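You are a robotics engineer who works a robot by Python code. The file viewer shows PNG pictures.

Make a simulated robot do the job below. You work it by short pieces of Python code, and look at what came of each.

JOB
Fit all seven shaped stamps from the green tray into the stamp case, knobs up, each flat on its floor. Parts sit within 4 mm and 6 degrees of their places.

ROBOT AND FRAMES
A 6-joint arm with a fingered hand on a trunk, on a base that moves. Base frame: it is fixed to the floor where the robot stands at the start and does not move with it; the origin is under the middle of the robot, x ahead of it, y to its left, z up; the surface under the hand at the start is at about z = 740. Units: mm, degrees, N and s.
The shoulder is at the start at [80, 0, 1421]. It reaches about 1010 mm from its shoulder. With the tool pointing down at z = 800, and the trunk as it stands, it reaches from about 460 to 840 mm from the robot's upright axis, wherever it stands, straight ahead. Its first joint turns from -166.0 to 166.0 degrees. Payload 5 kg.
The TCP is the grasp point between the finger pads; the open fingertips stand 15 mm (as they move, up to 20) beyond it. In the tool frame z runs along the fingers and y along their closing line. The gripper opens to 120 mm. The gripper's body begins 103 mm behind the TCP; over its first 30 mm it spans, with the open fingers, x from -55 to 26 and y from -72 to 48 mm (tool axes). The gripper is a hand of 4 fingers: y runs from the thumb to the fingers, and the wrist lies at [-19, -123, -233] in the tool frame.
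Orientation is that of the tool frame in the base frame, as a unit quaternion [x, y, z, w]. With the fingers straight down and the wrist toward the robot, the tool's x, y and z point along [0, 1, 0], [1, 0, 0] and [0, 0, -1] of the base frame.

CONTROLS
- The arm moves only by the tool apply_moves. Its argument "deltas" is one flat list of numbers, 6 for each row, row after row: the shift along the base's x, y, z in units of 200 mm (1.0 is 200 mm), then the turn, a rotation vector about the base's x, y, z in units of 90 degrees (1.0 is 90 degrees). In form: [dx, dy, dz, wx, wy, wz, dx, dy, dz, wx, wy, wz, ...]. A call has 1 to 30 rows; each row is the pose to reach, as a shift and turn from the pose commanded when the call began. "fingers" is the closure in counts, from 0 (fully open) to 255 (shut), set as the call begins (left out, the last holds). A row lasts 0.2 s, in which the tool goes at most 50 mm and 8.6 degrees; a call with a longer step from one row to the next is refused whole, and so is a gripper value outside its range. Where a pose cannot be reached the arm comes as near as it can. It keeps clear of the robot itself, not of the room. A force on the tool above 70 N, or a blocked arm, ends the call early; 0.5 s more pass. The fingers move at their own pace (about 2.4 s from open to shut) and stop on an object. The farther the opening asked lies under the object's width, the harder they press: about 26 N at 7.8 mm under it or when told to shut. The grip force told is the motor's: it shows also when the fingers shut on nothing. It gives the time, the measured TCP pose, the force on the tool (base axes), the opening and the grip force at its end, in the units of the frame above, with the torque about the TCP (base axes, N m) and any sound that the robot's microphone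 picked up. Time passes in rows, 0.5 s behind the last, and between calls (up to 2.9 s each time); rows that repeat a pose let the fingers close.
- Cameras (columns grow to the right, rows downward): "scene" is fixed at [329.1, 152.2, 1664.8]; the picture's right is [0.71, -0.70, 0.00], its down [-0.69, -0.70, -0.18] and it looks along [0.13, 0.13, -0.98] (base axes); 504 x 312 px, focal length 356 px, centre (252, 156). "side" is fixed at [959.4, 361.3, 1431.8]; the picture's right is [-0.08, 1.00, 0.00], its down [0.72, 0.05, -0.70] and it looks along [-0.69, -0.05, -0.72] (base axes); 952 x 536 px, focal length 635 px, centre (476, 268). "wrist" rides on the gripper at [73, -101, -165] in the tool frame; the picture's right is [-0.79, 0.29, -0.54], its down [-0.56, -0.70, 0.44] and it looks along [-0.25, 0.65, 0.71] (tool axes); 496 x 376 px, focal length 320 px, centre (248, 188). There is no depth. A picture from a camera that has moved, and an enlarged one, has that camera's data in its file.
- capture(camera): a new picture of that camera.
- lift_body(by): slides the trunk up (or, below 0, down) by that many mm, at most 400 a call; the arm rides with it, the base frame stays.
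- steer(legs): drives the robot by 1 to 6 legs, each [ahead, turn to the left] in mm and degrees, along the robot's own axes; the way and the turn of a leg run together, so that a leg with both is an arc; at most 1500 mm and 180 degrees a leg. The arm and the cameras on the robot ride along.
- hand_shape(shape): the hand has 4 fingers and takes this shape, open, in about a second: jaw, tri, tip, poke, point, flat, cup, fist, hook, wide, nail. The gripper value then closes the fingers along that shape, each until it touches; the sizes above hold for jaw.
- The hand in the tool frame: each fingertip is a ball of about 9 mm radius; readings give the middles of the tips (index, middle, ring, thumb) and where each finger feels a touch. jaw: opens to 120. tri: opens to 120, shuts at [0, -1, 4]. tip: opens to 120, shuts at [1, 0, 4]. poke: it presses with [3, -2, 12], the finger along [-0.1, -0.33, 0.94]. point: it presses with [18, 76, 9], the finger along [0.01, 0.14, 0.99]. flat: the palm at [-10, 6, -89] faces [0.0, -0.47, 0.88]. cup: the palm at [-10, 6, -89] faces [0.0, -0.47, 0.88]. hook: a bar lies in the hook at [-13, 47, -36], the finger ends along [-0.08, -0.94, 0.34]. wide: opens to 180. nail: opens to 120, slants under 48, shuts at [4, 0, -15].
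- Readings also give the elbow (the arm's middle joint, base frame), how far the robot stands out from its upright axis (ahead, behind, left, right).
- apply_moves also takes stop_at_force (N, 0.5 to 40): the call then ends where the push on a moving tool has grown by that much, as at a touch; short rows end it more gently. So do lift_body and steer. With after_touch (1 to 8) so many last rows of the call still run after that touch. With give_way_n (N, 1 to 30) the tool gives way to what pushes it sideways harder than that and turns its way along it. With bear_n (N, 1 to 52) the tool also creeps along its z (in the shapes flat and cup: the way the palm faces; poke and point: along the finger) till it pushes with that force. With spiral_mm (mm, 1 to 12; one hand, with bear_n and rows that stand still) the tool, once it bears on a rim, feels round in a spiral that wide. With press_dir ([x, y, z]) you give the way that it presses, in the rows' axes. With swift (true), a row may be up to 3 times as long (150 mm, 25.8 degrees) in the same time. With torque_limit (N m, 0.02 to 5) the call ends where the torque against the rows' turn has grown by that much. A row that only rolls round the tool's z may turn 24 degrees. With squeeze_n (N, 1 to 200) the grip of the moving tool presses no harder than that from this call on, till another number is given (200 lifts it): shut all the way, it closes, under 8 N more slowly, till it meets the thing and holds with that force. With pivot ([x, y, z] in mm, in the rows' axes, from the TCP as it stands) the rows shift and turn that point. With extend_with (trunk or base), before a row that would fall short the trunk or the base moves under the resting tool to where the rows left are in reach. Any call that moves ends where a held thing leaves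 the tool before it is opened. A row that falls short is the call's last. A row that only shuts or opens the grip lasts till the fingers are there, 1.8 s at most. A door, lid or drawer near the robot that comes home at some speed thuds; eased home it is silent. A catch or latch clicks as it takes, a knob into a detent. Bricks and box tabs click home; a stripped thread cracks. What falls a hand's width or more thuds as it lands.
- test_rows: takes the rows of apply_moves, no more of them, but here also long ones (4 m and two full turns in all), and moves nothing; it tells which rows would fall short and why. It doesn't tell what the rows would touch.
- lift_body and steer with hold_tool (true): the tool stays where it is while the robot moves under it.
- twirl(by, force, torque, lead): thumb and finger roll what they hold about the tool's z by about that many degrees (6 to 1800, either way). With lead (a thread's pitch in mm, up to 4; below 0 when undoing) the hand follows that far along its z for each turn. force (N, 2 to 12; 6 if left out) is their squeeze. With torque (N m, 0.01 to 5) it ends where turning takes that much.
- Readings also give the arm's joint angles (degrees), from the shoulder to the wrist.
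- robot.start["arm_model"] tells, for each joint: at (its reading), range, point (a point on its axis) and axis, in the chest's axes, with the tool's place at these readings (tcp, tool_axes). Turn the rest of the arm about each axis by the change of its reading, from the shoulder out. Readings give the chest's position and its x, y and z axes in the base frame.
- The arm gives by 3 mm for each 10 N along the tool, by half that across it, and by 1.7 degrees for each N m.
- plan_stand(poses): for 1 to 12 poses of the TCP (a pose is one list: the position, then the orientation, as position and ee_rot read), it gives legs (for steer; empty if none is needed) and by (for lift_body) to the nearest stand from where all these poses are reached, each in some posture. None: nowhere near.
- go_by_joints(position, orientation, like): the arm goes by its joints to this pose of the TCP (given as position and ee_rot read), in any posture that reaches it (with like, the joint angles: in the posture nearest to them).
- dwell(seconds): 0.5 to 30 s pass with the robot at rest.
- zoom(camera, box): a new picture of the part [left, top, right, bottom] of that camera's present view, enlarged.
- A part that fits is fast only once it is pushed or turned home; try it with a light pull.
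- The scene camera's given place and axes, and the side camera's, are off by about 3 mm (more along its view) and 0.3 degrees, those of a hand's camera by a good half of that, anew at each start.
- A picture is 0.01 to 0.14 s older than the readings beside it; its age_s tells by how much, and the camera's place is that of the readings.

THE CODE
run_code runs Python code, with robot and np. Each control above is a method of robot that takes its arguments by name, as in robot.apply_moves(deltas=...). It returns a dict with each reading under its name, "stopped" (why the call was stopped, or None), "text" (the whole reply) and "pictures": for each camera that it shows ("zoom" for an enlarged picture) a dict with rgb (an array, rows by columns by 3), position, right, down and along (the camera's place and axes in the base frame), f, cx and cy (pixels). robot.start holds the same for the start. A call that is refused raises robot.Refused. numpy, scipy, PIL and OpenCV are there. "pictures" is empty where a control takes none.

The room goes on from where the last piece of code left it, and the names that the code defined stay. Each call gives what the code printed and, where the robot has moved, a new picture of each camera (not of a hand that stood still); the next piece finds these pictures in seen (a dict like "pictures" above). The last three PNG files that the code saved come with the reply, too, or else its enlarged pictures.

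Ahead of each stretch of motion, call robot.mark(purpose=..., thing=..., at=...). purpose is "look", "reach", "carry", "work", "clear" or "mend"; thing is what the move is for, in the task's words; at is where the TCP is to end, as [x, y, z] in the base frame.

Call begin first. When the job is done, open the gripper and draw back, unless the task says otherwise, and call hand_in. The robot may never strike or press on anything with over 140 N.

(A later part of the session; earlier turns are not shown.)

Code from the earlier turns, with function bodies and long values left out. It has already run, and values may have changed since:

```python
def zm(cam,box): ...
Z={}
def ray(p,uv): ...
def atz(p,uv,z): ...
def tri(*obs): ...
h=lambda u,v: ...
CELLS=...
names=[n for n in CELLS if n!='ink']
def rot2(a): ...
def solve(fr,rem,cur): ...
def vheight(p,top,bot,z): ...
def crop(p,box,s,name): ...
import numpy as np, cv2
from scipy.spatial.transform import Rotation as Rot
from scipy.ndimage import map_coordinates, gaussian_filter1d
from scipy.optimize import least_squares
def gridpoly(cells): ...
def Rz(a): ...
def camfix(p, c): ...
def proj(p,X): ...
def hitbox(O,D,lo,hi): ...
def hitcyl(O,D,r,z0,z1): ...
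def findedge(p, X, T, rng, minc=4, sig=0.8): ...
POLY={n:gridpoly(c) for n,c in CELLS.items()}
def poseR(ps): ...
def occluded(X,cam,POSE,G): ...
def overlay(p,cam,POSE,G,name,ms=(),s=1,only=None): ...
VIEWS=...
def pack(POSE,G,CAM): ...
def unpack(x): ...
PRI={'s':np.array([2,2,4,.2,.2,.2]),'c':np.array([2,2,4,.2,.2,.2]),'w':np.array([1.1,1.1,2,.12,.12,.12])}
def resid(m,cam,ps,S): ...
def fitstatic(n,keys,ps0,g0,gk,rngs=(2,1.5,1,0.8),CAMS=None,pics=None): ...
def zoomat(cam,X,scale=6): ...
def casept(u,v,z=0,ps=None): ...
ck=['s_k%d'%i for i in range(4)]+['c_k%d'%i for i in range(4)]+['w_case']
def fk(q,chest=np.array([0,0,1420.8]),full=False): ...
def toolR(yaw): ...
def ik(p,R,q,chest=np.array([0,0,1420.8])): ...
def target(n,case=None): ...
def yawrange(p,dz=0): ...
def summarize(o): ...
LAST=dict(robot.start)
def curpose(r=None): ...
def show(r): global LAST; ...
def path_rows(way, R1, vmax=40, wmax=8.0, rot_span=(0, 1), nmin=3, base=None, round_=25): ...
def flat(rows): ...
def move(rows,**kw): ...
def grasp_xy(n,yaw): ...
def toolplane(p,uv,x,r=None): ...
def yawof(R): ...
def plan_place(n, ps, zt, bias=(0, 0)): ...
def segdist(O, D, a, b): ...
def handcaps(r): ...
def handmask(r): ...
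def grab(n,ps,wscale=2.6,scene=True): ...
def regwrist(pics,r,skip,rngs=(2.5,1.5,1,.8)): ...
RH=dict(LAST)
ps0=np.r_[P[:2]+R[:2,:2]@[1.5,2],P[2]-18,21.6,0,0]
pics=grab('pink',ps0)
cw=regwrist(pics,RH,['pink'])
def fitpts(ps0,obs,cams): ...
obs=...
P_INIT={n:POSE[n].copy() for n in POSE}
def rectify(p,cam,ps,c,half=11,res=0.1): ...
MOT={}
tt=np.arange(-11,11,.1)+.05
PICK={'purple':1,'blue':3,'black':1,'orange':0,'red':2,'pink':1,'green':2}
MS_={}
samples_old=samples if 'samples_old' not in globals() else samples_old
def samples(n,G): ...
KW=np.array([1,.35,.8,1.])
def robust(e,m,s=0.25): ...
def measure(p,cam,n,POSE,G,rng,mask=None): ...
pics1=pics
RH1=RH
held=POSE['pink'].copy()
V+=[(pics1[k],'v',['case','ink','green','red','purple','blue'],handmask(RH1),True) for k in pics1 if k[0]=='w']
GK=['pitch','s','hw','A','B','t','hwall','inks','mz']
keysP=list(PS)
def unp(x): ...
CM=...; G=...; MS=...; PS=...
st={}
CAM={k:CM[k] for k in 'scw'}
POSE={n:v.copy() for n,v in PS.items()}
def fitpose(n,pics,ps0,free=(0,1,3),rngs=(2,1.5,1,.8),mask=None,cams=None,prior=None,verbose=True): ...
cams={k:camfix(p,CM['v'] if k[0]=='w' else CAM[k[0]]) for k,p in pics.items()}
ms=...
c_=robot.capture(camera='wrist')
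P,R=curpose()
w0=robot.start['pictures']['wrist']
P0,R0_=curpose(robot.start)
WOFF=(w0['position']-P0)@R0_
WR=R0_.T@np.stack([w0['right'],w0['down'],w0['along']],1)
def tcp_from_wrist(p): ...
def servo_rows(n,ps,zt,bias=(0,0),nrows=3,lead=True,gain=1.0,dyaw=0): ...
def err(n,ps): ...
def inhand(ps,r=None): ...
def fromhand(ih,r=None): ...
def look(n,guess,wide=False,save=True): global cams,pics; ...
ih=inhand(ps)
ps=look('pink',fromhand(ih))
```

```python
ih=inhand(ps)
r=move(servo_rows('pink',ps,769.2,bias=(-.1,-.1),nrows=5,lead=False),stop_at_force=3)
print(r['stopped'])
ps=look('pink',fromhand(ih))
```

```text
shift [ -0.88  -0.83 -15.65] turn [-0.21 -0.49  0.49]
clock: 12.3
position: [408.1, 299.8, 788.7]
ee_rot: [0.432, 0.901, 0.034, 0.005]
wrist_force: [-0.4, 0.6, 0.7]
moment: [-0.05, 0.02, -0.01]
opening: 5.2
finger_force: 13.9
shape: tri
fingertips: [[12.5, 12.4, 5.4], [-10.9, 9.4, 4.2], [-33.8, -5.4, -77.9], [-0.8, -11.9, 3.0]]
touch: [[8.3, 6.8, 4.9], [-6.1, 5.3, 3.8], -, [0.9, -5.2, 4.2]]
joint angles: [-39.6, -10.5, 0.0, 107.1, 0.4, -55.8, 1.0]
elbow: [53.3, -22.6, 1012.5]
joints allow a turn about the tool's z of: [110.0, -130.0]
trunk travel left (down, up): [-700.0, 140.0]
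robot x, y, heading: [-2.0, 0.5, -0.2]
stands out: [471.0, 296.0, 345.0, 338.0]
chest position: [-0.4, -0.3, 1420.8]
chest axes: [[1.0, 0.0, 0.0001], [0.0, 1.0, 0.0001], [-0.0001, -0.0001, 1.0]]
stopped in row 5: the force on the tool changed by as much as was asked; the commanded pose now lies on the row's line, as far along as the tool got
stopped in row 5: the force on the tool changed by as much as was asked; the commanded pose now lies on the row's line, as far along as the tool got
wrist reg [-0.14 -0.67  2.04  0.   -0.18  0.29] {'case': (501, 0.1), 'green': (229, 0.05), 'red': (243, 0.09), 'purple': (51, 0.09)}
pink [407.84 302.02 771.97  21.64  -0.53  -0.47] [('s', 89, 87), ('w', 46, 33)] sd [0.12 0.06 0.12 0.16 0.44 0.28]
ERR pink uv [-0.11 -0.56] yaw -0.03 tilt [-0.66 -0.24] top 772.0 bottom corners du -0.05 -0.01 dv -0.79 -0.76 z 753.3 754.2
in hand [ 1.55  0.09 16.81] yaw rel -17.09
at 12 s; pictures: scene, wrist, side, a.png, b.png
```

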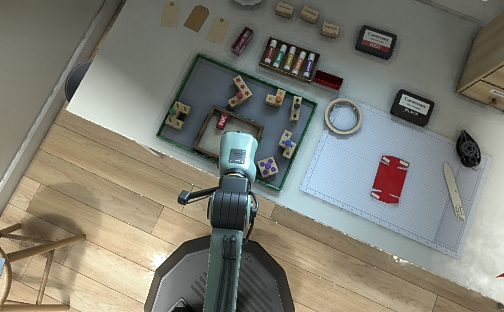

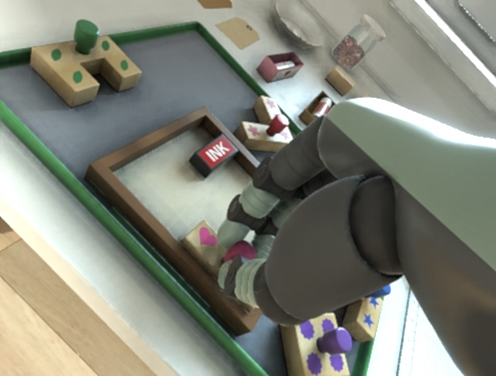

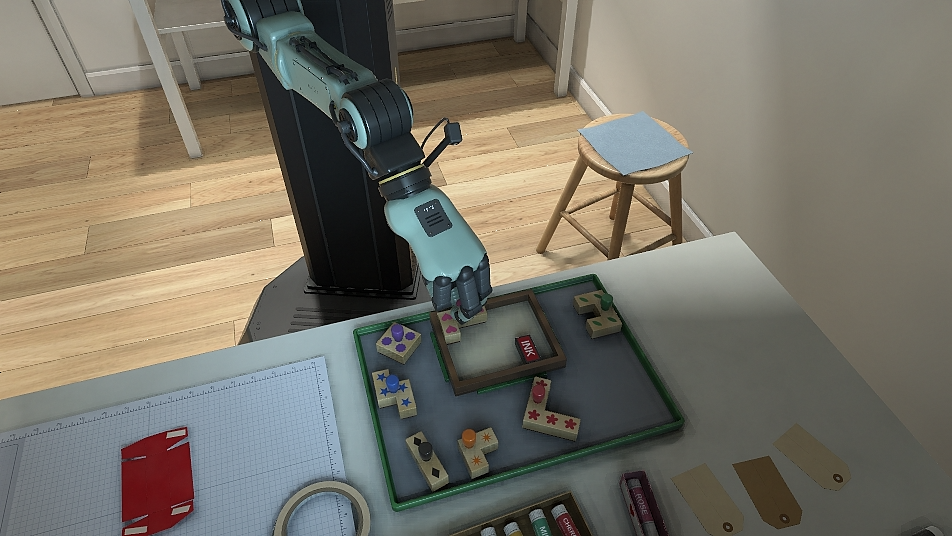

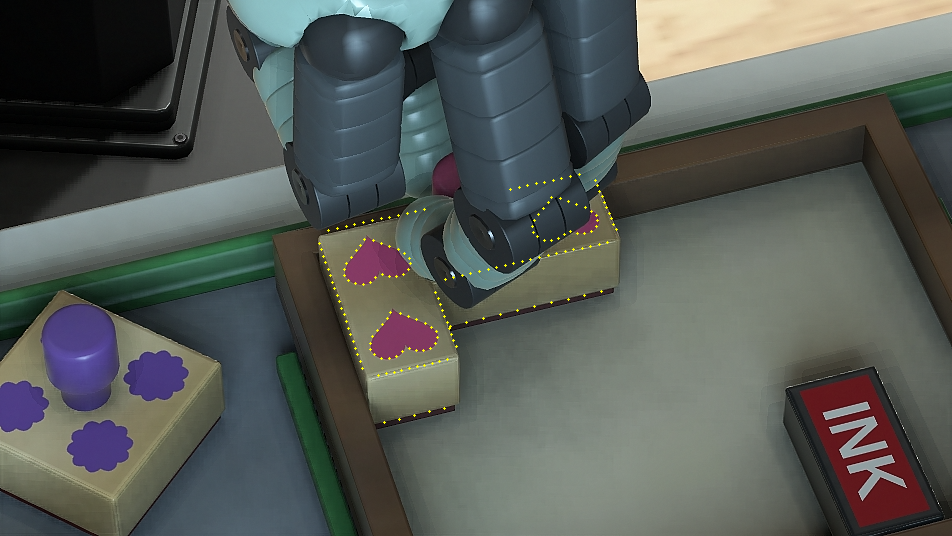

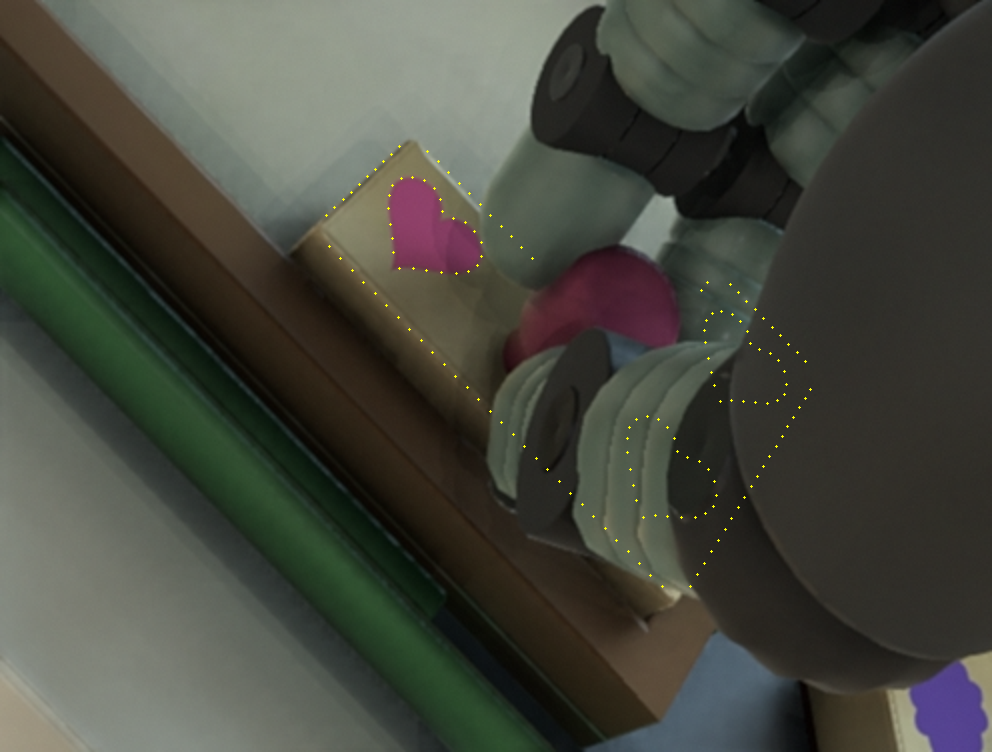

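```python
def clearance(xy,yaw,knobs,half=21.5):
    R=toolR(yaw);P=np.r_[xy,18.0];best=99
    C=[]
    for x in(12,-12):
        t=np.array([x,half,5.]);dip=t+[0,17,-13];C+=[(t,dip,9.5),(dip,dip+[0,15,-31],10.5)]
    t=np.array([0,-half-1,2.7]);ip=t+[0,-12,-20];C+=[(t,ip,10),(ip,ip+[0,-8,-35],12)]
    for a,b,rr in C:
        X=P+(a+np.linspace(0,1,12)[:,None]*(b-a))@R.T
        for k in knobs:
            dr=np.maximum(np.linalg.norm(X[:,:2]-k,axis=1)-8,0);dz=np.maximum(X[:,2]-22,0);best=min(best,(np.hypot(dr,dz)-rr).min())
    return best
TURN={'green':[-90],'black':[-14,166],'blue':[1,-179],'orange':[174,-186],'red':[-147],'purple':[-44,46]}
YS=list(range(-75,201,15))
print('yaw     ',' '.join('%4d'%y for y in YS))
for n in TURN:
    print(n,'pick',summarize(yawrange(np.r_[POSE[n][:2],783])),'place',summarize(yawrange(np.r_[target(n)[:2],789])))
    for m in names:
        if m!=n and np.linalg.norm(target(m)[:2]-target(n)[:2])<62:
            print('  %-6s'%m,' '.join('%4d'%clearance(target(n)[:2],y,[target(m)[:2]]) for y in YS))
    print('  pick  ',' '.join('%4d'%clearance(POSE[n][:2],y,[POSE[m][:2] for m in names if m not in(n,'pink')],24) for y in YS))
```

```text
yaw       -75  -60  -45  -30  -15    0   15   30   45   60   75   90  105  120  135  150  165  180  195
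green pick [(-55, 155)] place [(-105, 170)]
  blue     13   19   26   23   17   10    3    0    0    4   11   18   24   24   18   11    5   -2   -7
  black    -6   -1    8   15   21   27   28   22   15    8    3    2    6   12   19   26   29   23   17
  pick     99   99   99   99   99   99   99   99   99   99   99   99   99   99   99   99   99   99   99
black pick [(-75, 115)] place [(-130, 210)]
  blue      7    0   -4   -5   -1    5   12   18   21   15    9    3   -3   -9   -9   -7   -9   -6    0
  green     6   12   19   26   29   23   17   10    1   -5   -5   -4   -6   -1    8   15   21   27   28
  pick      2    2    7   14   22   29   31   24   17   10    1   -6   -5   -5   -6    0   10   17   24
blue pick [(-140, 195)] place [(-90, 210)]
  black    -3   -9   -9   -7   -9   -6    0    6   13   19   20   14    7    0   -4   -5   -1    5   12
  orange    7    0   -4   -5   -1    5   12   18   21   15    9    3   -3   -9   -9   -7   -9   -6    0
  pink     13   19   26   23   17   10    3    0    0    4   11   18   24   24   18   11    5   -2   -7
  green    24   24   18   11    5   -2   -7   -6   -6   -7    0    7   13   19   26   23   17   10    3
  pick     58   52   43   34   27   24   25   29   36   38   46   55   48   41   30   21   16   18   16
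orange pick [(-70, 115)] place [(-80, 210)]
  purple   -2   -8   -9   -4    1    8   14   17   11    5    0   -7   -9   -9   -8   -9   -9   -2    3
  blue     -3   -9   -9   -7   -9   -6    0    6   13   19   20   14    7    0   -4   -5   -1    5   12
  pink     -6   -1    8   15   21   27   28   22   15    8    3    2    6   12   19   26   29   23   17
  pick     -5   -5   -6    0   10   17   24   31   29   22   14    7    2    2    7   14   22   29   31
red pick [(-60, 125)] place [(-90, 170)]
  purple   24   30   36   31   24   16   10    7    8   13   21   29   35   32   26   20   11    2   -1
  pick     39   37   38   37   42   51   61   70   77   76   67   58   51   47   46   49   55   64   73
purple pick [(-80, 155)] place [(-80, 220)]
  orange   -9   -9   -8   -9   -9   -2    3    9   15   16   10    4   -2   -8   -9   -4    1    8   14
  red      35   32   26   20   11    2   -1    1   -1    0    7   17   24   30   36   31   24   16   10
  pick     48   41   30   21   16   18   16   17   24   34   44   51   58   52   43   34   27   24   25
at 12 s; pictures: none, as the robot has not moved
```

```python
def short(r):
    global LAST
    LAST=r;print({k:r.get(k) for k in('clock','position','wrist_force','opening','finger_force','touch','stopped','sound') if r.get(k) is not None},'yaw %.1f'%yawof(curpose()[1]),'q',r['joint angles'])
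    for l in r['text'].split('\n'):
        if l.split(':')[0] not in('clock','position','ee_rot','wrist_force','moment','opening','finger_force','shape','fingertips','touch','joint angles','elbow',"joints allow a turn about the tool's z of",'trunk travel left (down, up)','robot x, y, heading','stands out','chest position','chest axes','mean force'):print('  !',l)
    return r
def move(rows,**kw):return short(robot.apply_moves(deltas=flat(rows),**kw))
def release(n,up=30):
    P,R=curpose();robot.mark(purpose='clear',thing=n+' stamp',at=[float(P[0]),float(P[1]),float(P[2]+up)])
    return move([[0,0,z/200,0,0,0] for z in(0,4,14,up-4,up)],fingers=198)
KOFF=np.array([1.0,0.5])
def grasp_xy(n,yaw): return POSE[n][:2]-toolR(yaw)[:2,:2]@KOFF
def remeasure(n,z=None,cam='side'):
    g=POSE[n][:4].copy()
    if z is not None:g[2]=z
    p=zoomat(cam,g[:3]);q,ms,sc=fitpose(n,{'s' if cam=='side' else 'c':p},g,mask=handmask(LAST));print('   change',q-g);return q,p
def approach(n,yaw,zend=812,zc=835):
    P,R=curpose();g=grasp_xy(n,yaw);robot.mark(purpose='reach',thing=n+' stamp',at=[float(g[0]),float(g[1]),784])
    d=g-P[:2];L=np.linalg.norm(d)
    rows=path_rows([np.r_[P[:2]+d*min(.25,20/L),zc],np.r_[g,zc],np.r_[g,zend]],toolR(yaw),vmax=34,rot_span=(0.02,.9),round_=20)
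    t=robot.test_rows(deltas=flat(rows));assert 'every row is in reach' in t['text'],t['text']
    return move(rows)
release('pink')
POSE['black'],_=remeasure('black')
approach('black',30)
POSE['black'],p=remeasure('black');overlay(p,camfix(p,CAM['s']),POSE,G,'a.png',only=['black'])
p=zoomat('side',POSE['pink'][:3]);cp=zoomat('scene',POSE['pink'][:3])
q,ms,_=fitpose('pink',{'s':p,'c':cp},POSE['pink'],free=range(6));err('pink',q);POSE['pink']=q
overlay(p,camfix(p,CAM['s']),POSE,G,'b.png',only=['pink','case'])
```

```text
{'clock': 14.6, 'position': [407.5, 299.7, 819.3], 'wrist_force': [0.0, -0.9, 0.2], 'opening': 28.3, 'finger_force': 0.0} yaw 38.7 q [-39.6, -10.4, 0.0, 112.0, 0.3, -60.8, 1.1]
black [617.35 280.71 765.7   35.41] [('s', 130, 128)] sd [0.05 0.04 0.09]
   change [0.04 0.03 0.   0.01]
{'clock': 17.1, 'position': [617.1, 277.9, 811.4], 'wrist_force': [0.4, 0.6, -0.2], 'opening': 28.3, 'finger_force': 0.0} yaw 29.9 q [-24.4, 15.3, 0.0, 82.5, 3.9, -61.4, -6.2]
black [617.32 280.66 765.7   35.48] [('s', 27, 17)] sd [0.39 0.52 1.35]
   change [-0.03 -0.05  0.    0.07]
pink [407.26 302.57 771.73  21.59   0.17  -0.27] [('s', 178, 159), ('c', 146, 133)] sd [0.03 0.03 0.06 0.07 0.18 0.18]
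ERR pink uv [-0.45  0.17] yaw -0.08 tilt [ 0.05 -0.32] top 771.7 bottom corners du -0.39 -0.3 dv 0.14 0.2 z 753.3 753.6
at 17 s; pictures: scene, wrist, side, a.png, b.png
```

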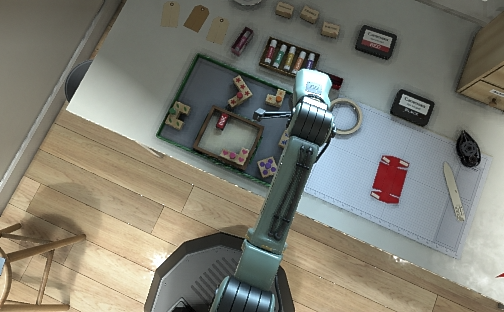

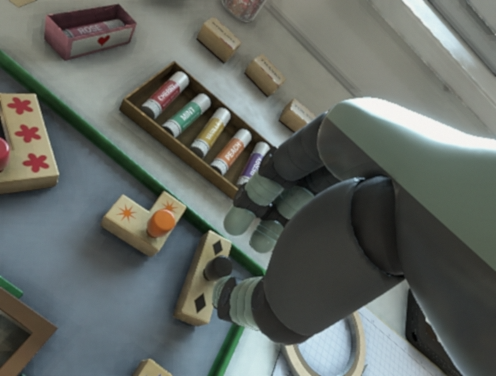

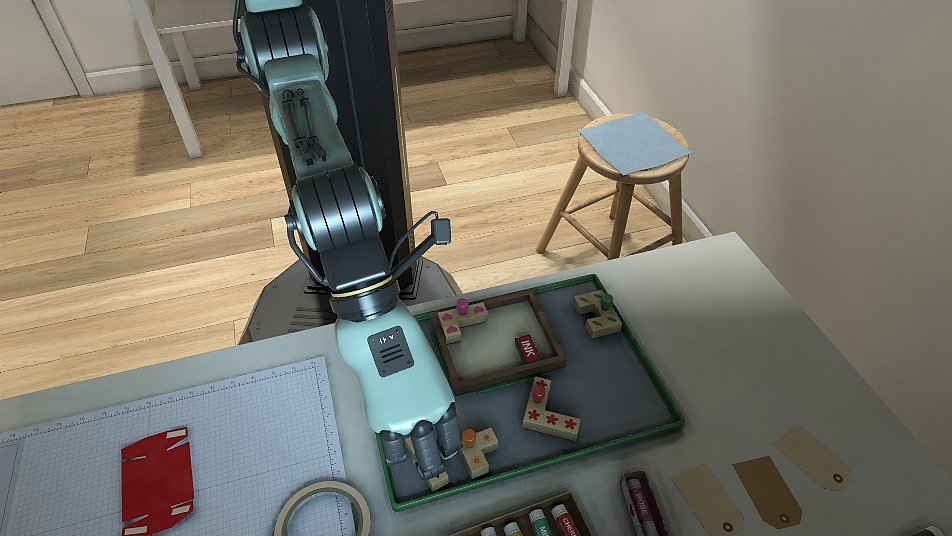

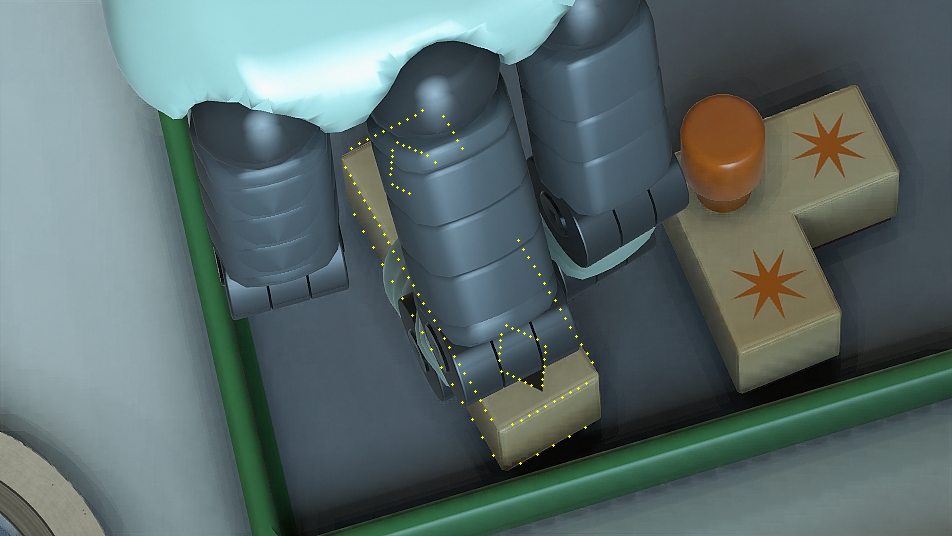

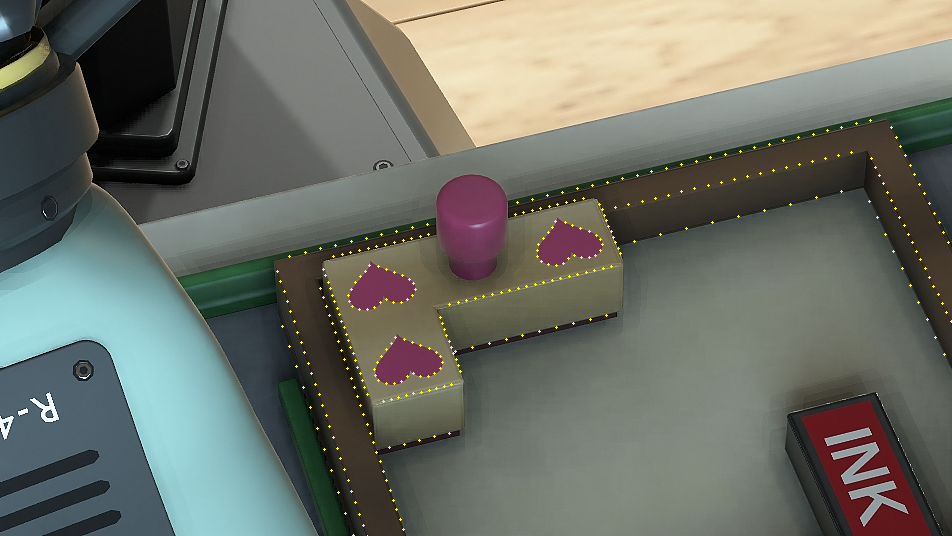

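```python
POSE['pink']=np.array([407.26,302.57,771.7,21.59]);ZIN=771.7
CAM['w']=np.array([-.66,-.45,1.1,-.01,-.16,.23])
def err(n,ps):
    T=target(n);e=(ps[:2]-T[:2])@rot2(POSE['case'][3]);t=np.array(ps[4:6])@rot2(POSE['case'][3]) if len(ps)>4 else np.zeros(2)
    P0,N=POLY[n];C=P0*22+N*.5;W=np.c_[C,np.full(len(C),-20)]@poseR(ps).T+ps[:3];D=(W[:,:2]-(C@rot2(T[3]).T+T[:2]))@rot2(POSE['case'][3])
    print('ERR',n,'uv',e,'yaw %.2f'%((ps[3]-T[3]+180)%360-180),'tilt',t,'top %.1f'%ps[2],'bottom corners du',D[:,0].min().round(2),D[:,0].max().round(2),'dv',D[:,1].min().round(2),D[:,1].max().round(2),'z',W[:,2].min().round(1),W[:,2].max().round(1))
def true_tcp(skip=()):
    pw={'w%d'%i:zm('wrist',bx) for i,bx in enumerate([[0,0,200,152],[150,0,350,152],[0,112,200,264],[150,112,350,264],[0,224,200,376],[130,224,330,376],[290,224,490,376]])}
    cw=regwrist(pw,LAST,list(skip),rngs=(2.5,1.5,.8));p=pw['w0'];c=camfix(p,cw);c0=camfix(p,CAM['w']);P,R=tcp_from_wrist(p)
    A=np.stack([c['right'],c['down'],c['along']],1)@np.stack([c0['right'],c0['down'],c0['along']],1).T
    Pt=c['position']+A@(P-c0['position']);print('tcp',Pt,'read',curpose()[0]);return Pt,A@R
def descend_grip(n,yaw):
    Pt,Rt=true_tcp();g=grasp_xy(n,yaw);d=np.r_[g,783.8]-Pt;print('d',d)
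    rv=np.degrees(Rot.from_matrix(toolR(yaw)@curpose()[1].T).as_rotvec())
    move([np.r_[d[:2]*min(1,f*2)/200,d[2]*f/200,rv*min(1,f*2)/90] for f in(.2,.55,.85,1)])
    q,p=remeasure(n)
    assert np.linalg.norm(q[:2]-POSE[n][:2])<1.5
    move([[0]*6]*3,fingers=255,squeeze_n=14);print(LAST['fingertips'])
def carry(n,turn,zc,zend,ps=None,dyaw=0):
    ps=POSE[n] if ps is None else ps
    p1,R1=plan_place(n,ps,zend);P,R=curpose();R1=Rz(dyaw)@R1
    a=(yawof(R1)-yawof(R)-turn+180)%360-180+turn;print('to',p1,'turn',a)
    robot.mark(purpose='carry',thing=n+' stamp',at=[float(p1[0]),float(p1[1]),790])
    rows=path_rows([np.r_[P[:2],zc],np.r_[p1[:2],zc],p1],(np.radians([0,0,a]),),vmax=32,rot_span=(.12,.88),round_=18)
    t=robot.test_rows(deltas=flat(rows));assert 'every row is in reach' in t['text'],t['text']
    ih=inhand(ps);move(rows);print(len(rows),LAST['fingertips']);return fromhand(ih)
descend_grip('black',30)
guess=carry('black',-14,842,797,dyaw=-2)
ps=look('black',guess,wide=True)
```

```text
wrist reg [-1.15 -0.4   1.64 -0.03 -0.1   0.22] {'red': (171, 0.06), 'black': (226, 0.1), 'orange': (193, 0.09), 'blue': (28, 0.08), 'case': (15, 0.14)}
tcp [618.62 279.04 812.69] read [617.1 277.9 811.4]
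d [ -1.23   0.51 -28.89]
{'clock': 18.2, 'position': [615.2, 279.0, 783.6], 'wrist_force': [0.0, -0.1, -1.4], 'opening': 28.3, 'finger_force': 0.1} yaw 29.8 q [-24.7, 14.8, 0.0, 78.2, 3.7, -55.9, -6.3]
Traceback (most recent call last):
  File "code30", line 17, in descend_grip
    q,p=remeasure(n)
        ~~~~~~~~~^^^
  File "code29", line 17, in remeasure
    p=zoomat(cam,g[:3]);q,ms,sc=fitpose(n,{'s' if cam=='side' else 'c':p},g,mask=handmask(LAST));print('   change',q-g);return q,p
                                ~~~~~~~^^^^^^^^^^^^^^^^^^^^^^^^^^^^^^^^^^^^^^^^^^^^^^^^^^^^^^^^^
  File "code25", line 15, in fitpose
    o=least_squares(f,ps[free],max_nfev=30);ps[free]=o.x
  File "code25", line 14, in f
    return np.concatenate(r)
           ~~~~~~~~~~~~~~^^^
ValueError: need at least one array to concatenate
at 18 s; pictures: scene, wrist, side, 146_zoom.png, 147_zoom.png, 150_zoom.png
```

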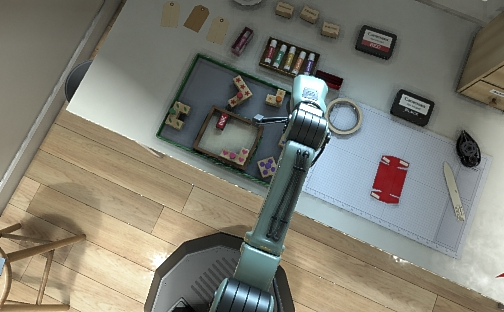

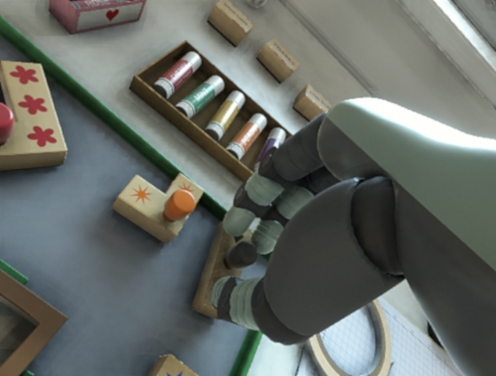

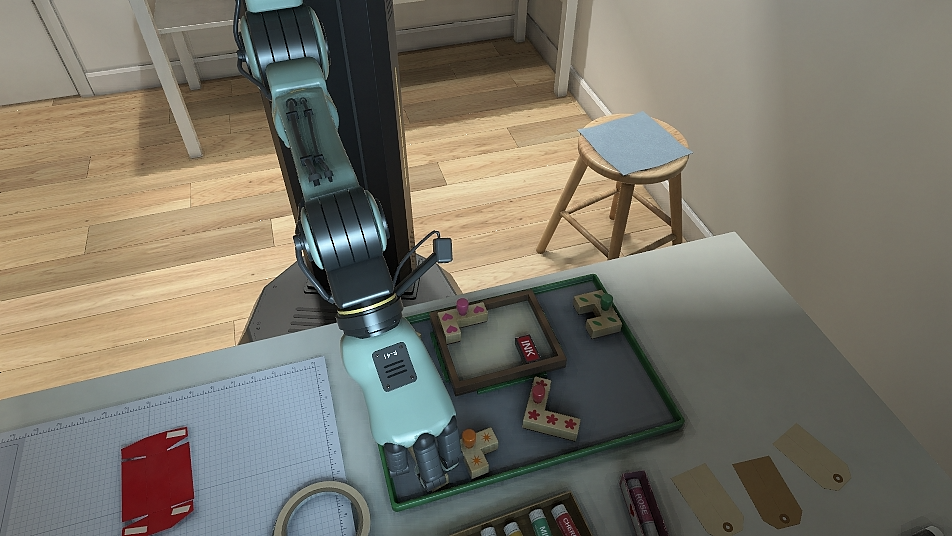

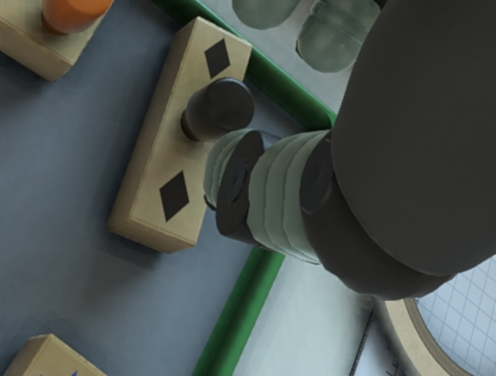

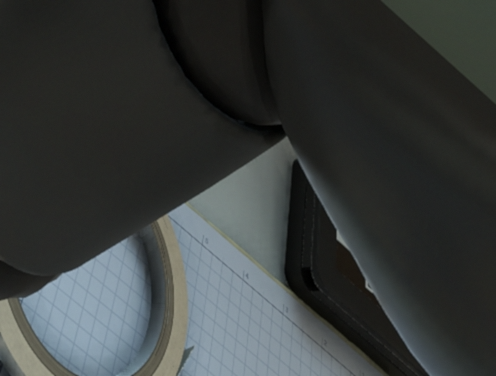

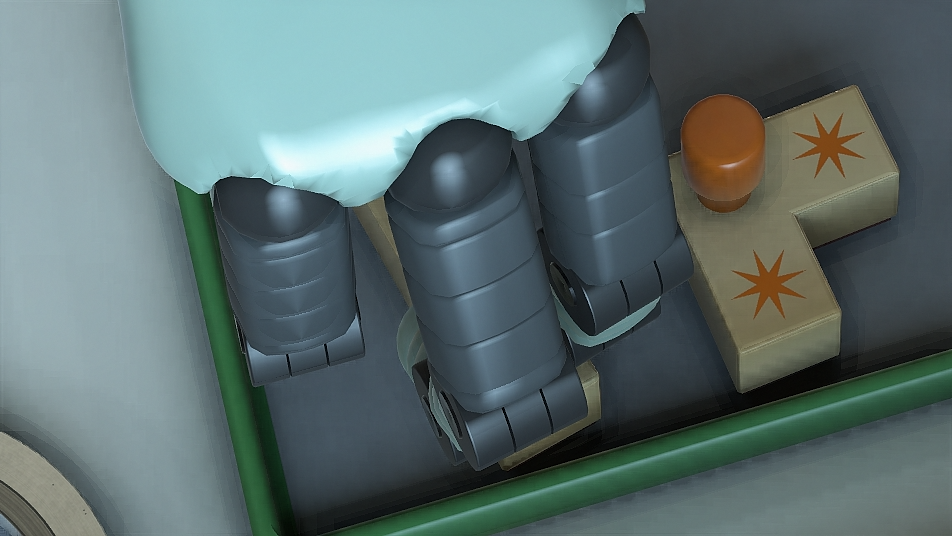

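```python
FT=[[12.5,12.4,5.4],[-11.8,9,4.2],[-33.8,-5.4,-77.9],[-.8,-12,3]]
def visib(n,yaw,placed):
    T=target(n);ps=np.r_[T[:2],787.5,T[3],0,0];R=toolR(yaw);P=ps[:3]+[0,0,18.5]
    r=dict(position=P,ee_rot=Rot.from_matrix(R).as_quat(),fingertips=FT);mk=handmask(r)
    A=R@WR;w=dict(position=P+R@WOFF,right=A[:,0],down=A[:,1],along=A[:,2],f=830,cx=0,cy=0)
    PP={n:ps,'case':POSE['case']};PP.update({m:np.r_[target(m)[:2],ZIN,target(m)[3]] for m in placed})
    S=samples(n,G);Jm=[];cnt=[]
    for cam in(camfix(Z['s_case'],CAM['s']),w):
        Rp=poseR(ps);X=S[:,:3]@Rp.T+ps[:3];Tt=S[:,3:6]@Rp.T;N=S[:,6:9]@Rp.T;D=cam['position']-X;D/=np.linalg.norm(D,axis=1,keepdims=True);face=(N*D).sum(1)
        kind=np.where(S[:,9]==3,3,np.where(S[:,9]==1,2,np.where(face<0,0,1)))
        ok=((kind==0)|(kind==3)|(face>.12))&~occluded(X+[0,0,.4],cam,PP,G)&mk(X,cam)
        nv=np.cross(Tt,D);nv/=np.linalg.norm(nv,axis=1,keepdims=True)
        Jm.append((np.c_[nv,np.radians(np.cross(X-ps[:3],nv))]*KW[kind][:,None]/.35)[ok]);cnt.append((int(ok.sum()),int((ok&(kind==3)).sum())))
    Jm=np.vstack(Jm);return cnt,np.sqrt(np.diag(np.linalg.inv(Jm.T@Jm+1e-2*np.eye(6))))
done=['pink']
for n,ys in(('black',(-45,-30,-15,0,16,30,45)),('orange',(110,120,135,150,195)),('blue',(60,68,75,85)),('green',(-35,-20,-5)),('purple',(35,50,65)),('red',(-70,-55,-45,-30))):
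    for y in ys:print(n,y,*visib(n,y,done))
    done.append(n)
b=zoomat('wrist',np.r_[POSE['black'][:2],768],2.6);overlay(b,camfix(b,CAM['w']),POSE,G,'b.png',s=2,only=['black'])
```

```text
black -45 [(72, 23), (67, 24)] [0.07 0.08 0.1  0.47 0.29 0.18]
black -30 [(50, 14), (55, 14)] [0.09 0.13 0.23 0.56 0.63 0.34]
black -15 [(34, 5), (51, 0)] [0.12 0.26 0.42 0.72 0.95 0.58]
black 0 [(41, 8), (66, 11)] [0.11 0.14 0.25 0.59 0.52 0.33]
black 16 [(52, 24), (73, 19)] [0.12 0.08 0.18 0.53 0.51 0.22]
black 30 [(46, 13), (80, 27)] [0.1  0.06 0.16 0.47 0.39 0.17]
black 45 [(46, 12), (50, 25)] [0.11 0.06 0.16 0.62 0.48 0.15]
orange 110 [(75, 22), (115, 46)] [0.07 0.06 0.15 0.42 0.29 0.18]
orange 120 [(76, 23), (103, 48)] [0.08 0.07 0.16 0.45 0.33 0.2 ]
orange 135 [(68, 19), (97, 46)] [0.08 0.08 0.19 0.52 0.47 0.22]
orange 150 [(67, 17), (95, 36)] [0.09 0.08 0.22 0.5  0.42 0.2 ]
orange 195 [(73, 24), (77, 24)] [0.23 0.07 0.36 0.48 0.44 0.27]
blue 60 [(88, 16), (83, 37)] [0.07 0.05 0.1  0.34 0.43 0.12]
blue 68 [(103, 30), (69, 36)] [0.06 0.06 0.09 0.3  0.44 0.12]
blue 75 [(110, 37), (66, 32)] [0.07 0.06 0.09 0.3  0.47 0.13]
blue 85 [(110, 38), (83, 26)] [0.08 0.06 0.1  0.29 0.48 0.15]
green -35 [(80, 24), (107, 48)] [0.06 0.06 0.18 0.38 0.47 0.17]
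green -20 [(85, 28), (114, 48)] [0.06 0.07 0.17 0.36 0.43 0.18]
green -5 [(53, 0), (116, 48)] [0.07 0.08 0.16 0.35 0.49 0.19]
purple 35 [(61, 15), (61, 31)] [0.08 0.08 0.1  0.49 0.48 0.24]
purple 50 [(67, 15), (78, 34)] [0.08 0.06 0.1  0.43 0.45 0.21]
purple 65 [(85, 31), (82, 37)] [0.07 0.06 0.09 0.35 0.39 0.21]
red -70 [(125, 41), (78, 24)] [0.08 0.06 0.13 0.21 0.31 0.15]
red -55 [(130, 45), (56, 24)] [0.08 0.06 0.12 0.23 0.33 0.15]
red -45 [(122, 42), (62, 19)] [0.06 0.05 0.13 0.28 0.41 0.15]
red -30 [(110, 36), (55, 14)] [0.07 0.06 0.13 0.29 0.41 0.16]
at 18 s; pictures: b.png
```

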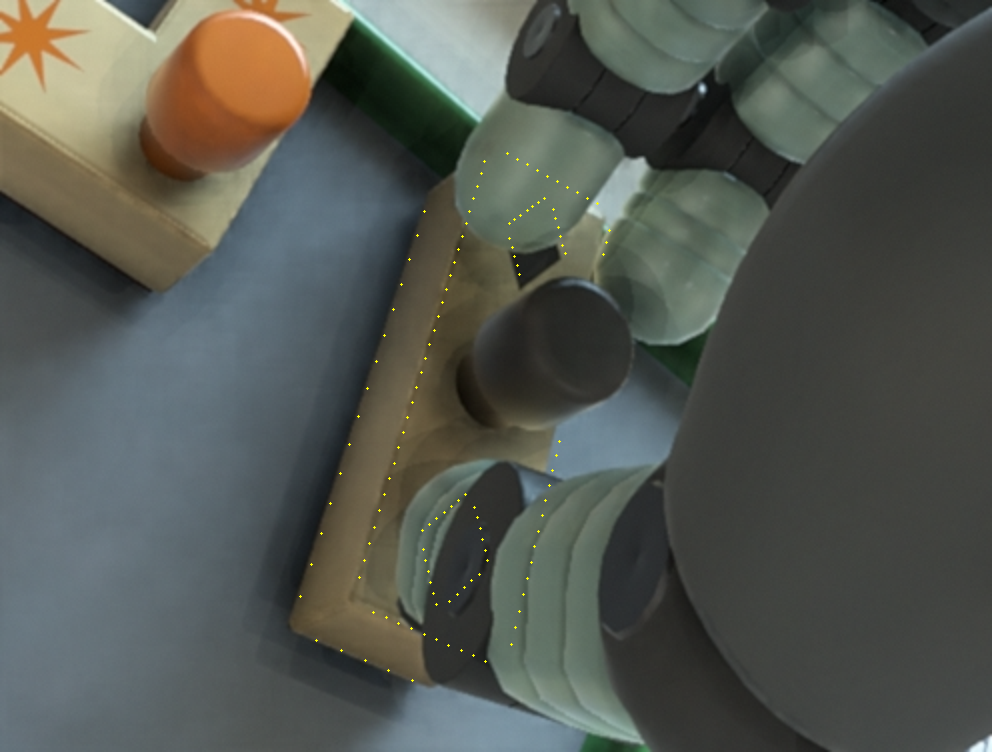

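```python
def grip(): move([[0]*6]*3,fingers=255,squeeze_n=14);print(LAST['fingertips'])
def descend(n,yaw):
    Pt,Rt=true_tcp();g=grasp_xy(n,yaw);d=np.r_[g,783.8]-Pt;print('d',d)
    rv=np.degrees(Rot.from_matrix(toolR(yaw)@curpose()[1].T).as_rotvec())
    move([np.r_[d[:2]*min(1,f*2)/200,d[2]*f/200,rv*min(1,f*2)/90] for f in(.2,.55,.85,1)])
    b=zoomat('wrist',np.r_[POSE[n][:2],768],2.6);q=fitpose(n,{'w':b},POSE[n],mask=handmask(LAST))[0]
    overlay(b,camfix(b,CAM['w']),POSE,G,'c.png',s=2,only=[n]);return np.linalg.norm(q[:2]-POSE[n][:2])
grip()
guess=carry('black',-14,836,797,dyaw=-2)
ps=look('black',guess,wide=True)
```

```text
{'clock': 20.3, 'position': [615.3, 279.0, 784.1], 'wrist_force': [0.4, -0.4, -0.2], 'opening': 6.0, 'finger_force': 13.4, 'touch': [[6.2, 5.1, 4.9], [-6.1, 5.7, 4.4], None, [0.1, -7.3, 2.7]]} yaw 29.8 q [-24.7, 14.7, 0.0, 78.3, 3.6, -55.9, -6.3]
[[10.3, 9.6, 5.3], [-12.4, 10.1, 3.5], [-33.4, -7.1, -75.1], [0.0, -14.0, 3.2]]
to [474.84 305.38 815.4 ] turn -15.812724405835922
{'clock': 22.7, 'position': [473.7, 306.4, 815.3], 'wrist_force': [-0.6, 0.6, 0.6], 'opening': 5.6, 'finger_force': 14.4, 'touch': [[6.3, 5.0, 5.0], [-6.6, 6.4, 4.4], None, [-1.3, -7.1, 2.7]]} yaw 14.4 q [-42.6, 0.3, 0.0, 101.9, -17.9, -69.7, 29.6]
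10 [[10.3, 9.6, 5.3], [-12.4, 10.1, 3.5], [-33.2, -5.1, -76.6], [0.0, -14.0, 3.2]]
wrist reg [ 0.66 -0.92  1.19 -0.07 -0.05  0.18] {'pink': (124, 0.1), 'case': (237, 0.12), 'red': (476, 0.1), 'orange': (117, 0.11), 'purple': (41, 0.06)}
black [474.33 306.2  797.49  19.63  -1.67   1.56] [('s', 50, 37), ('w', 61, 53)] sd [0.09 0.08 0.15 0.19 0.43 0.43]
ERR black uv [-2.78  0.77] yaw -2.04 tilt [-0.97  2.07] top 797.5 bottom corners du -3.91 -3.09 dv -0.74 1.61 z 776.2 778.8
in hand [-0.3   0.56 17.82] yaw rel 5.25
at 23 s; pictures: scene, wrist, side, a.png, b.png
```

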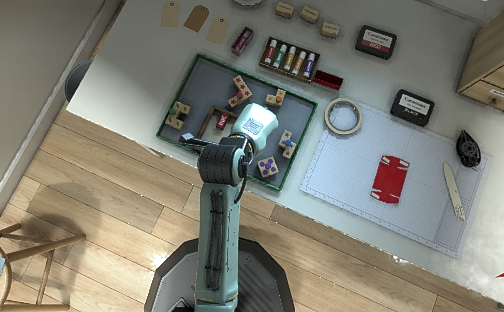

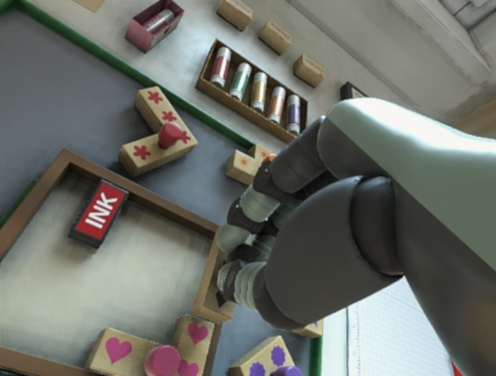

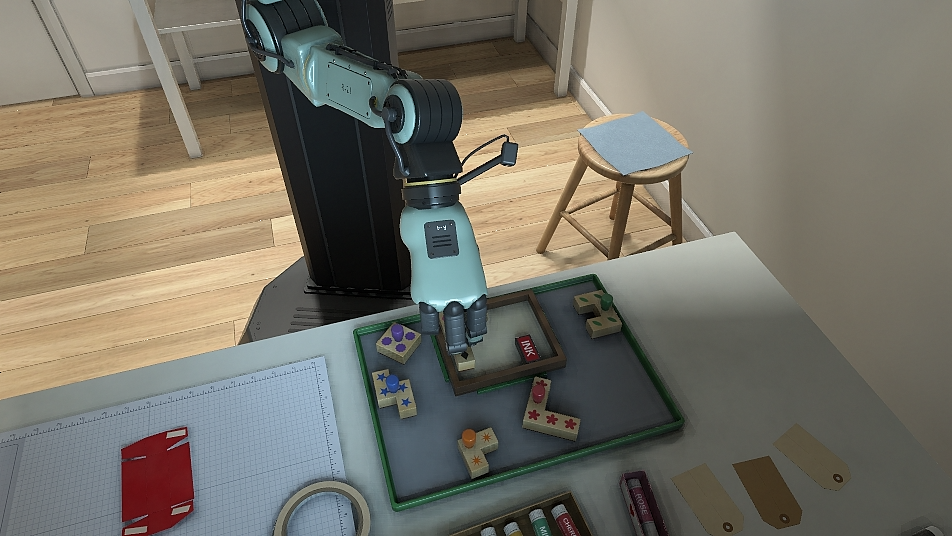

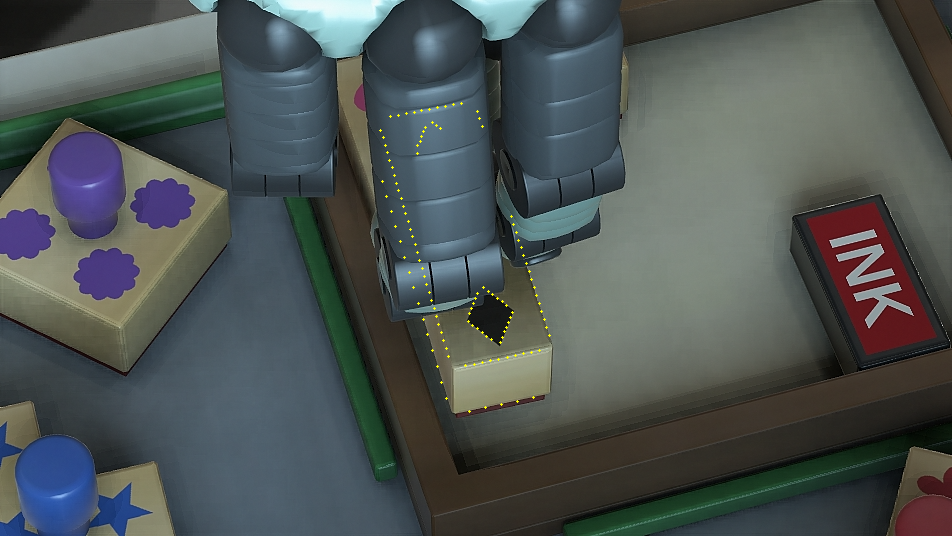

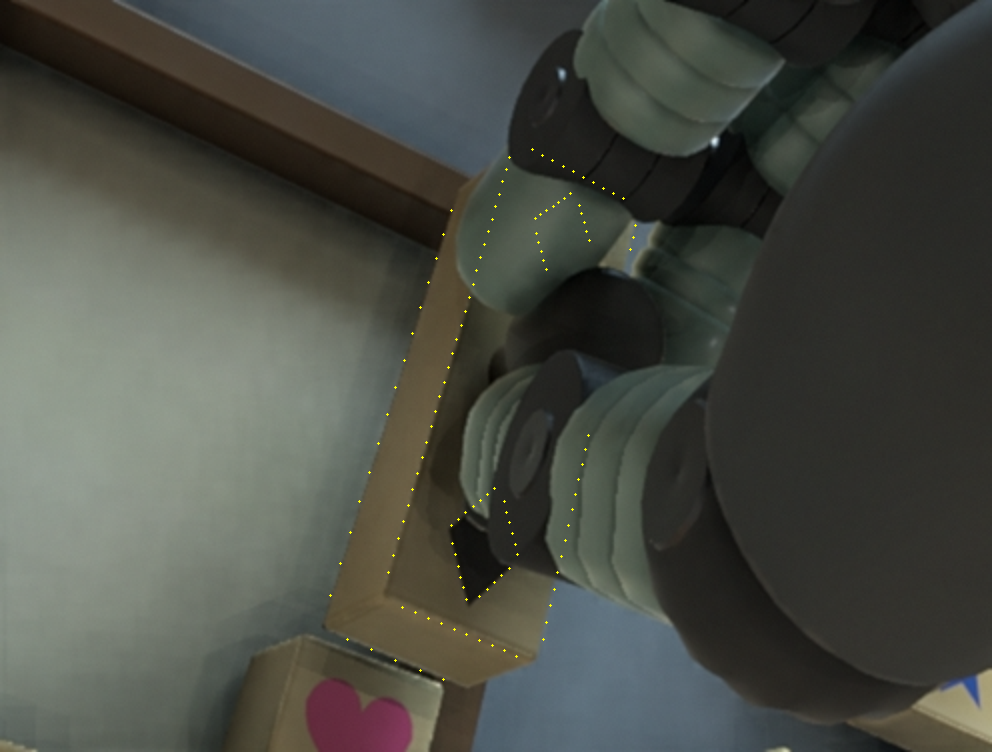

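```python
ih=inhand(ps)
move(servo_rows('black',ps,793.2,bias=(-.15,0)))
ps=look('black',fromhand(ih))
```

```text
shift [ 2.26 -0.31 -4.31] turn [ 1.7  -1.53  2.04]
{'clock': 23.8, 'position': [477.1, 306.3, 809.7], 'wrist_force': [-0.1, 0.2, -0.2], 'opening': 5.6, 'finger_force': 14.0, 'touch': [[6.3, 4.6, 4.9], [-6.0, 5.7, 4.2], None, [-1.5, -5.7, 2.3]]} yaw 16.5 q [-41.4, -1.2, 0.0, 101.8, -16.2, -64.8, 27.4]
wrist reg [ 0.07 -1.24  0.32 -0.03 -0.17  0.19] {'pink': (109, 0.08), 'case': (231, 0.1), 'red': (494, 0.09), 'orange': (79, 0.12), 'purple': (52, 0.04)}
black [477.63 305.88 792.44  22.03   0.12  -0.09] [('s', 53, 40), ('w', 61, 51)] sd [0.09 0.07 0.14 0.19 0.43 0.41]
ERR black uv [ 0.17 -0.74] yaw 0.36 tilt [ 0.08 -0.13] top 792.4 bottom corners du 0.15 0.28 dv -0.92 -0.52 z 772.3 772.5
in hand [-0.89 -0.23 17.25] yaw rel 5.53
at 24 s; pictures: scene, wrist, side, a.png, b.png
```

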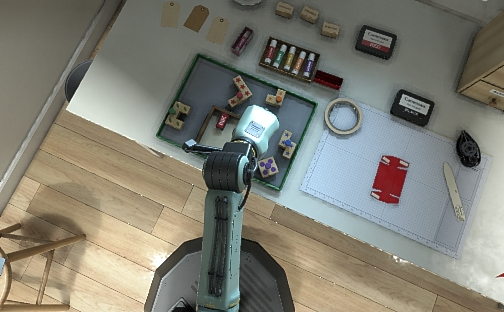

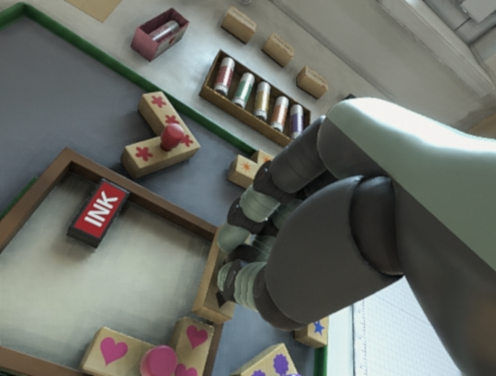

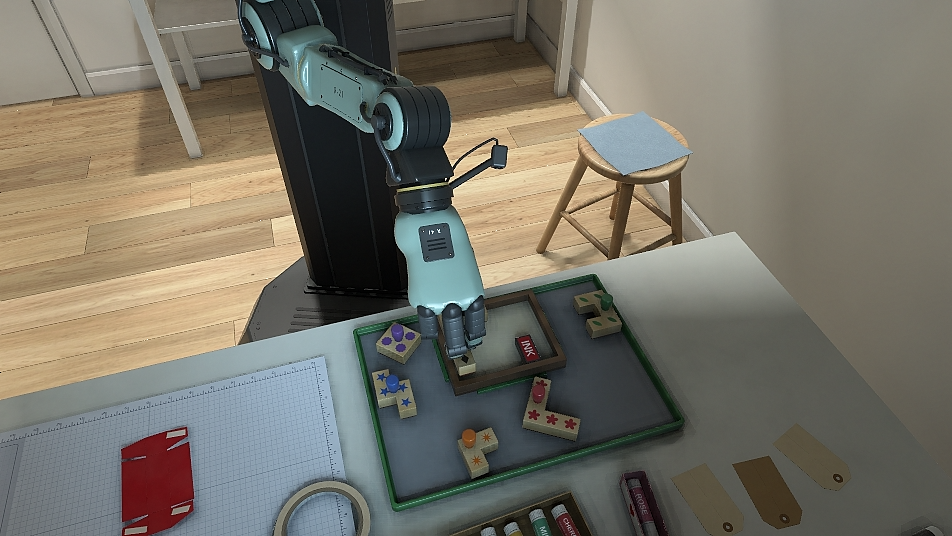

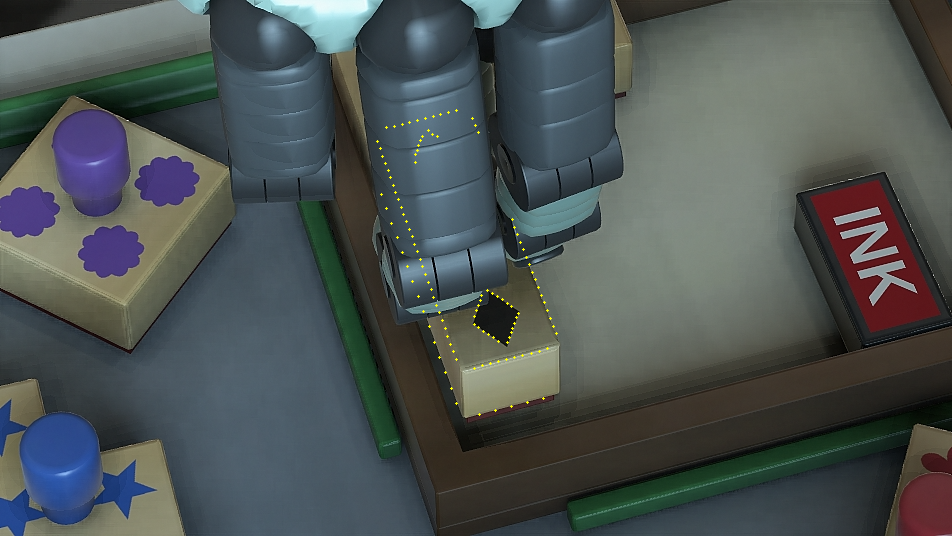

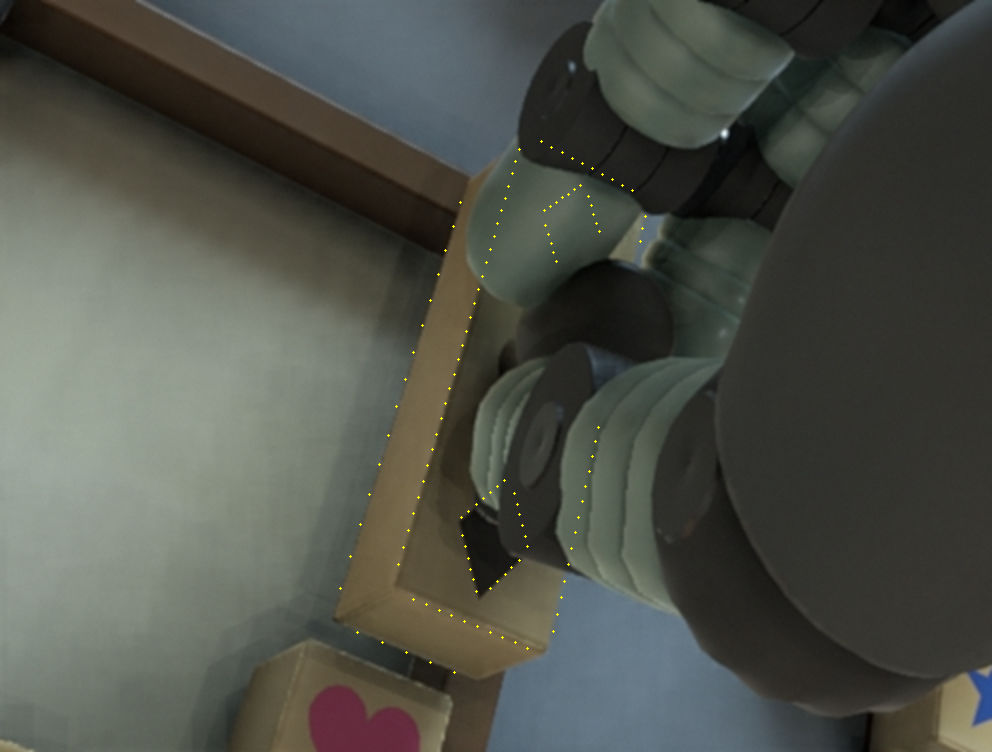

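```python
def insert_rows(n,ps,bias,zt=771.0,dyaw=0):
    e=servo_rows(n,ps,zt,bias,nrows=1,dyaw=dyaw)[0]
    return np.array([np.r_[e[:2]*fl,e[2]*f,e[3:]*fl] for fl,f in((1,.04),(1,.22),(1,.45),(1,.68),(1,.88),(1,1))])
ih=inhand(ps)
move(insert_rows('black',ps,(-.05,-.05)),stop_at_force=3)
ps=look('black',fromhand(ih))
```

```text
shift [ -0.43   0.6  -21.44] turn [-0.12  0.09 -0.36]
{'clock': 25.3, 'position': [478.3, 306.0, 798.4], 'wrist_force': [0.1, -0.1, -0.5], 'opening': 7.0, 'finger_force': 13.9, 'touch': [[5.2, 4.5, 5.4], [-7.8, 6.0, 4.0], None, [-0.6, -6.8, 3.4]], 'stopped': "stopped in row 5: the force on the tool changed by as much as was asked; the commanded pose now lies on the row's line, as far along as the tool got"} yaw 16.1 q [-41.7, -1.2, 0.0, 100.1, -16.9, -63.4, 28.8]
  ! stopped in row 5: the force on the tool changed by as much as was asked; the commanded pose now lies on the row's line, as far along as the tool got
wrist reg [-0.73 -0.61  0.2  -0.07  0.02  0.28] {'pink': (115, 0.1), 'case': (223, 0.15), 'red': (482, 0.08), 'orange': (103, 0.15), 'purple': (47, 0.24)}
black [477.14 307.02 782.1   25.37   2.59  -0.23] [('s', 46, 35), ('w', 58, 50)] sd [0.16 0.08 0.17 0.21 0.55 0.51]
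ERR black uv [0.14 0.5 ] yaw 3.70 tilt [ 2.32 -1.18] top 782.1 bottom corners du -0.21 1.31 dv -0.8 3.43 z 761.0 763.3
in hand [ 0.97 -1.44 16.29] yaw rel 9.30
at 25 s; pictures: scene, wrist, side, a.png, b.png
```

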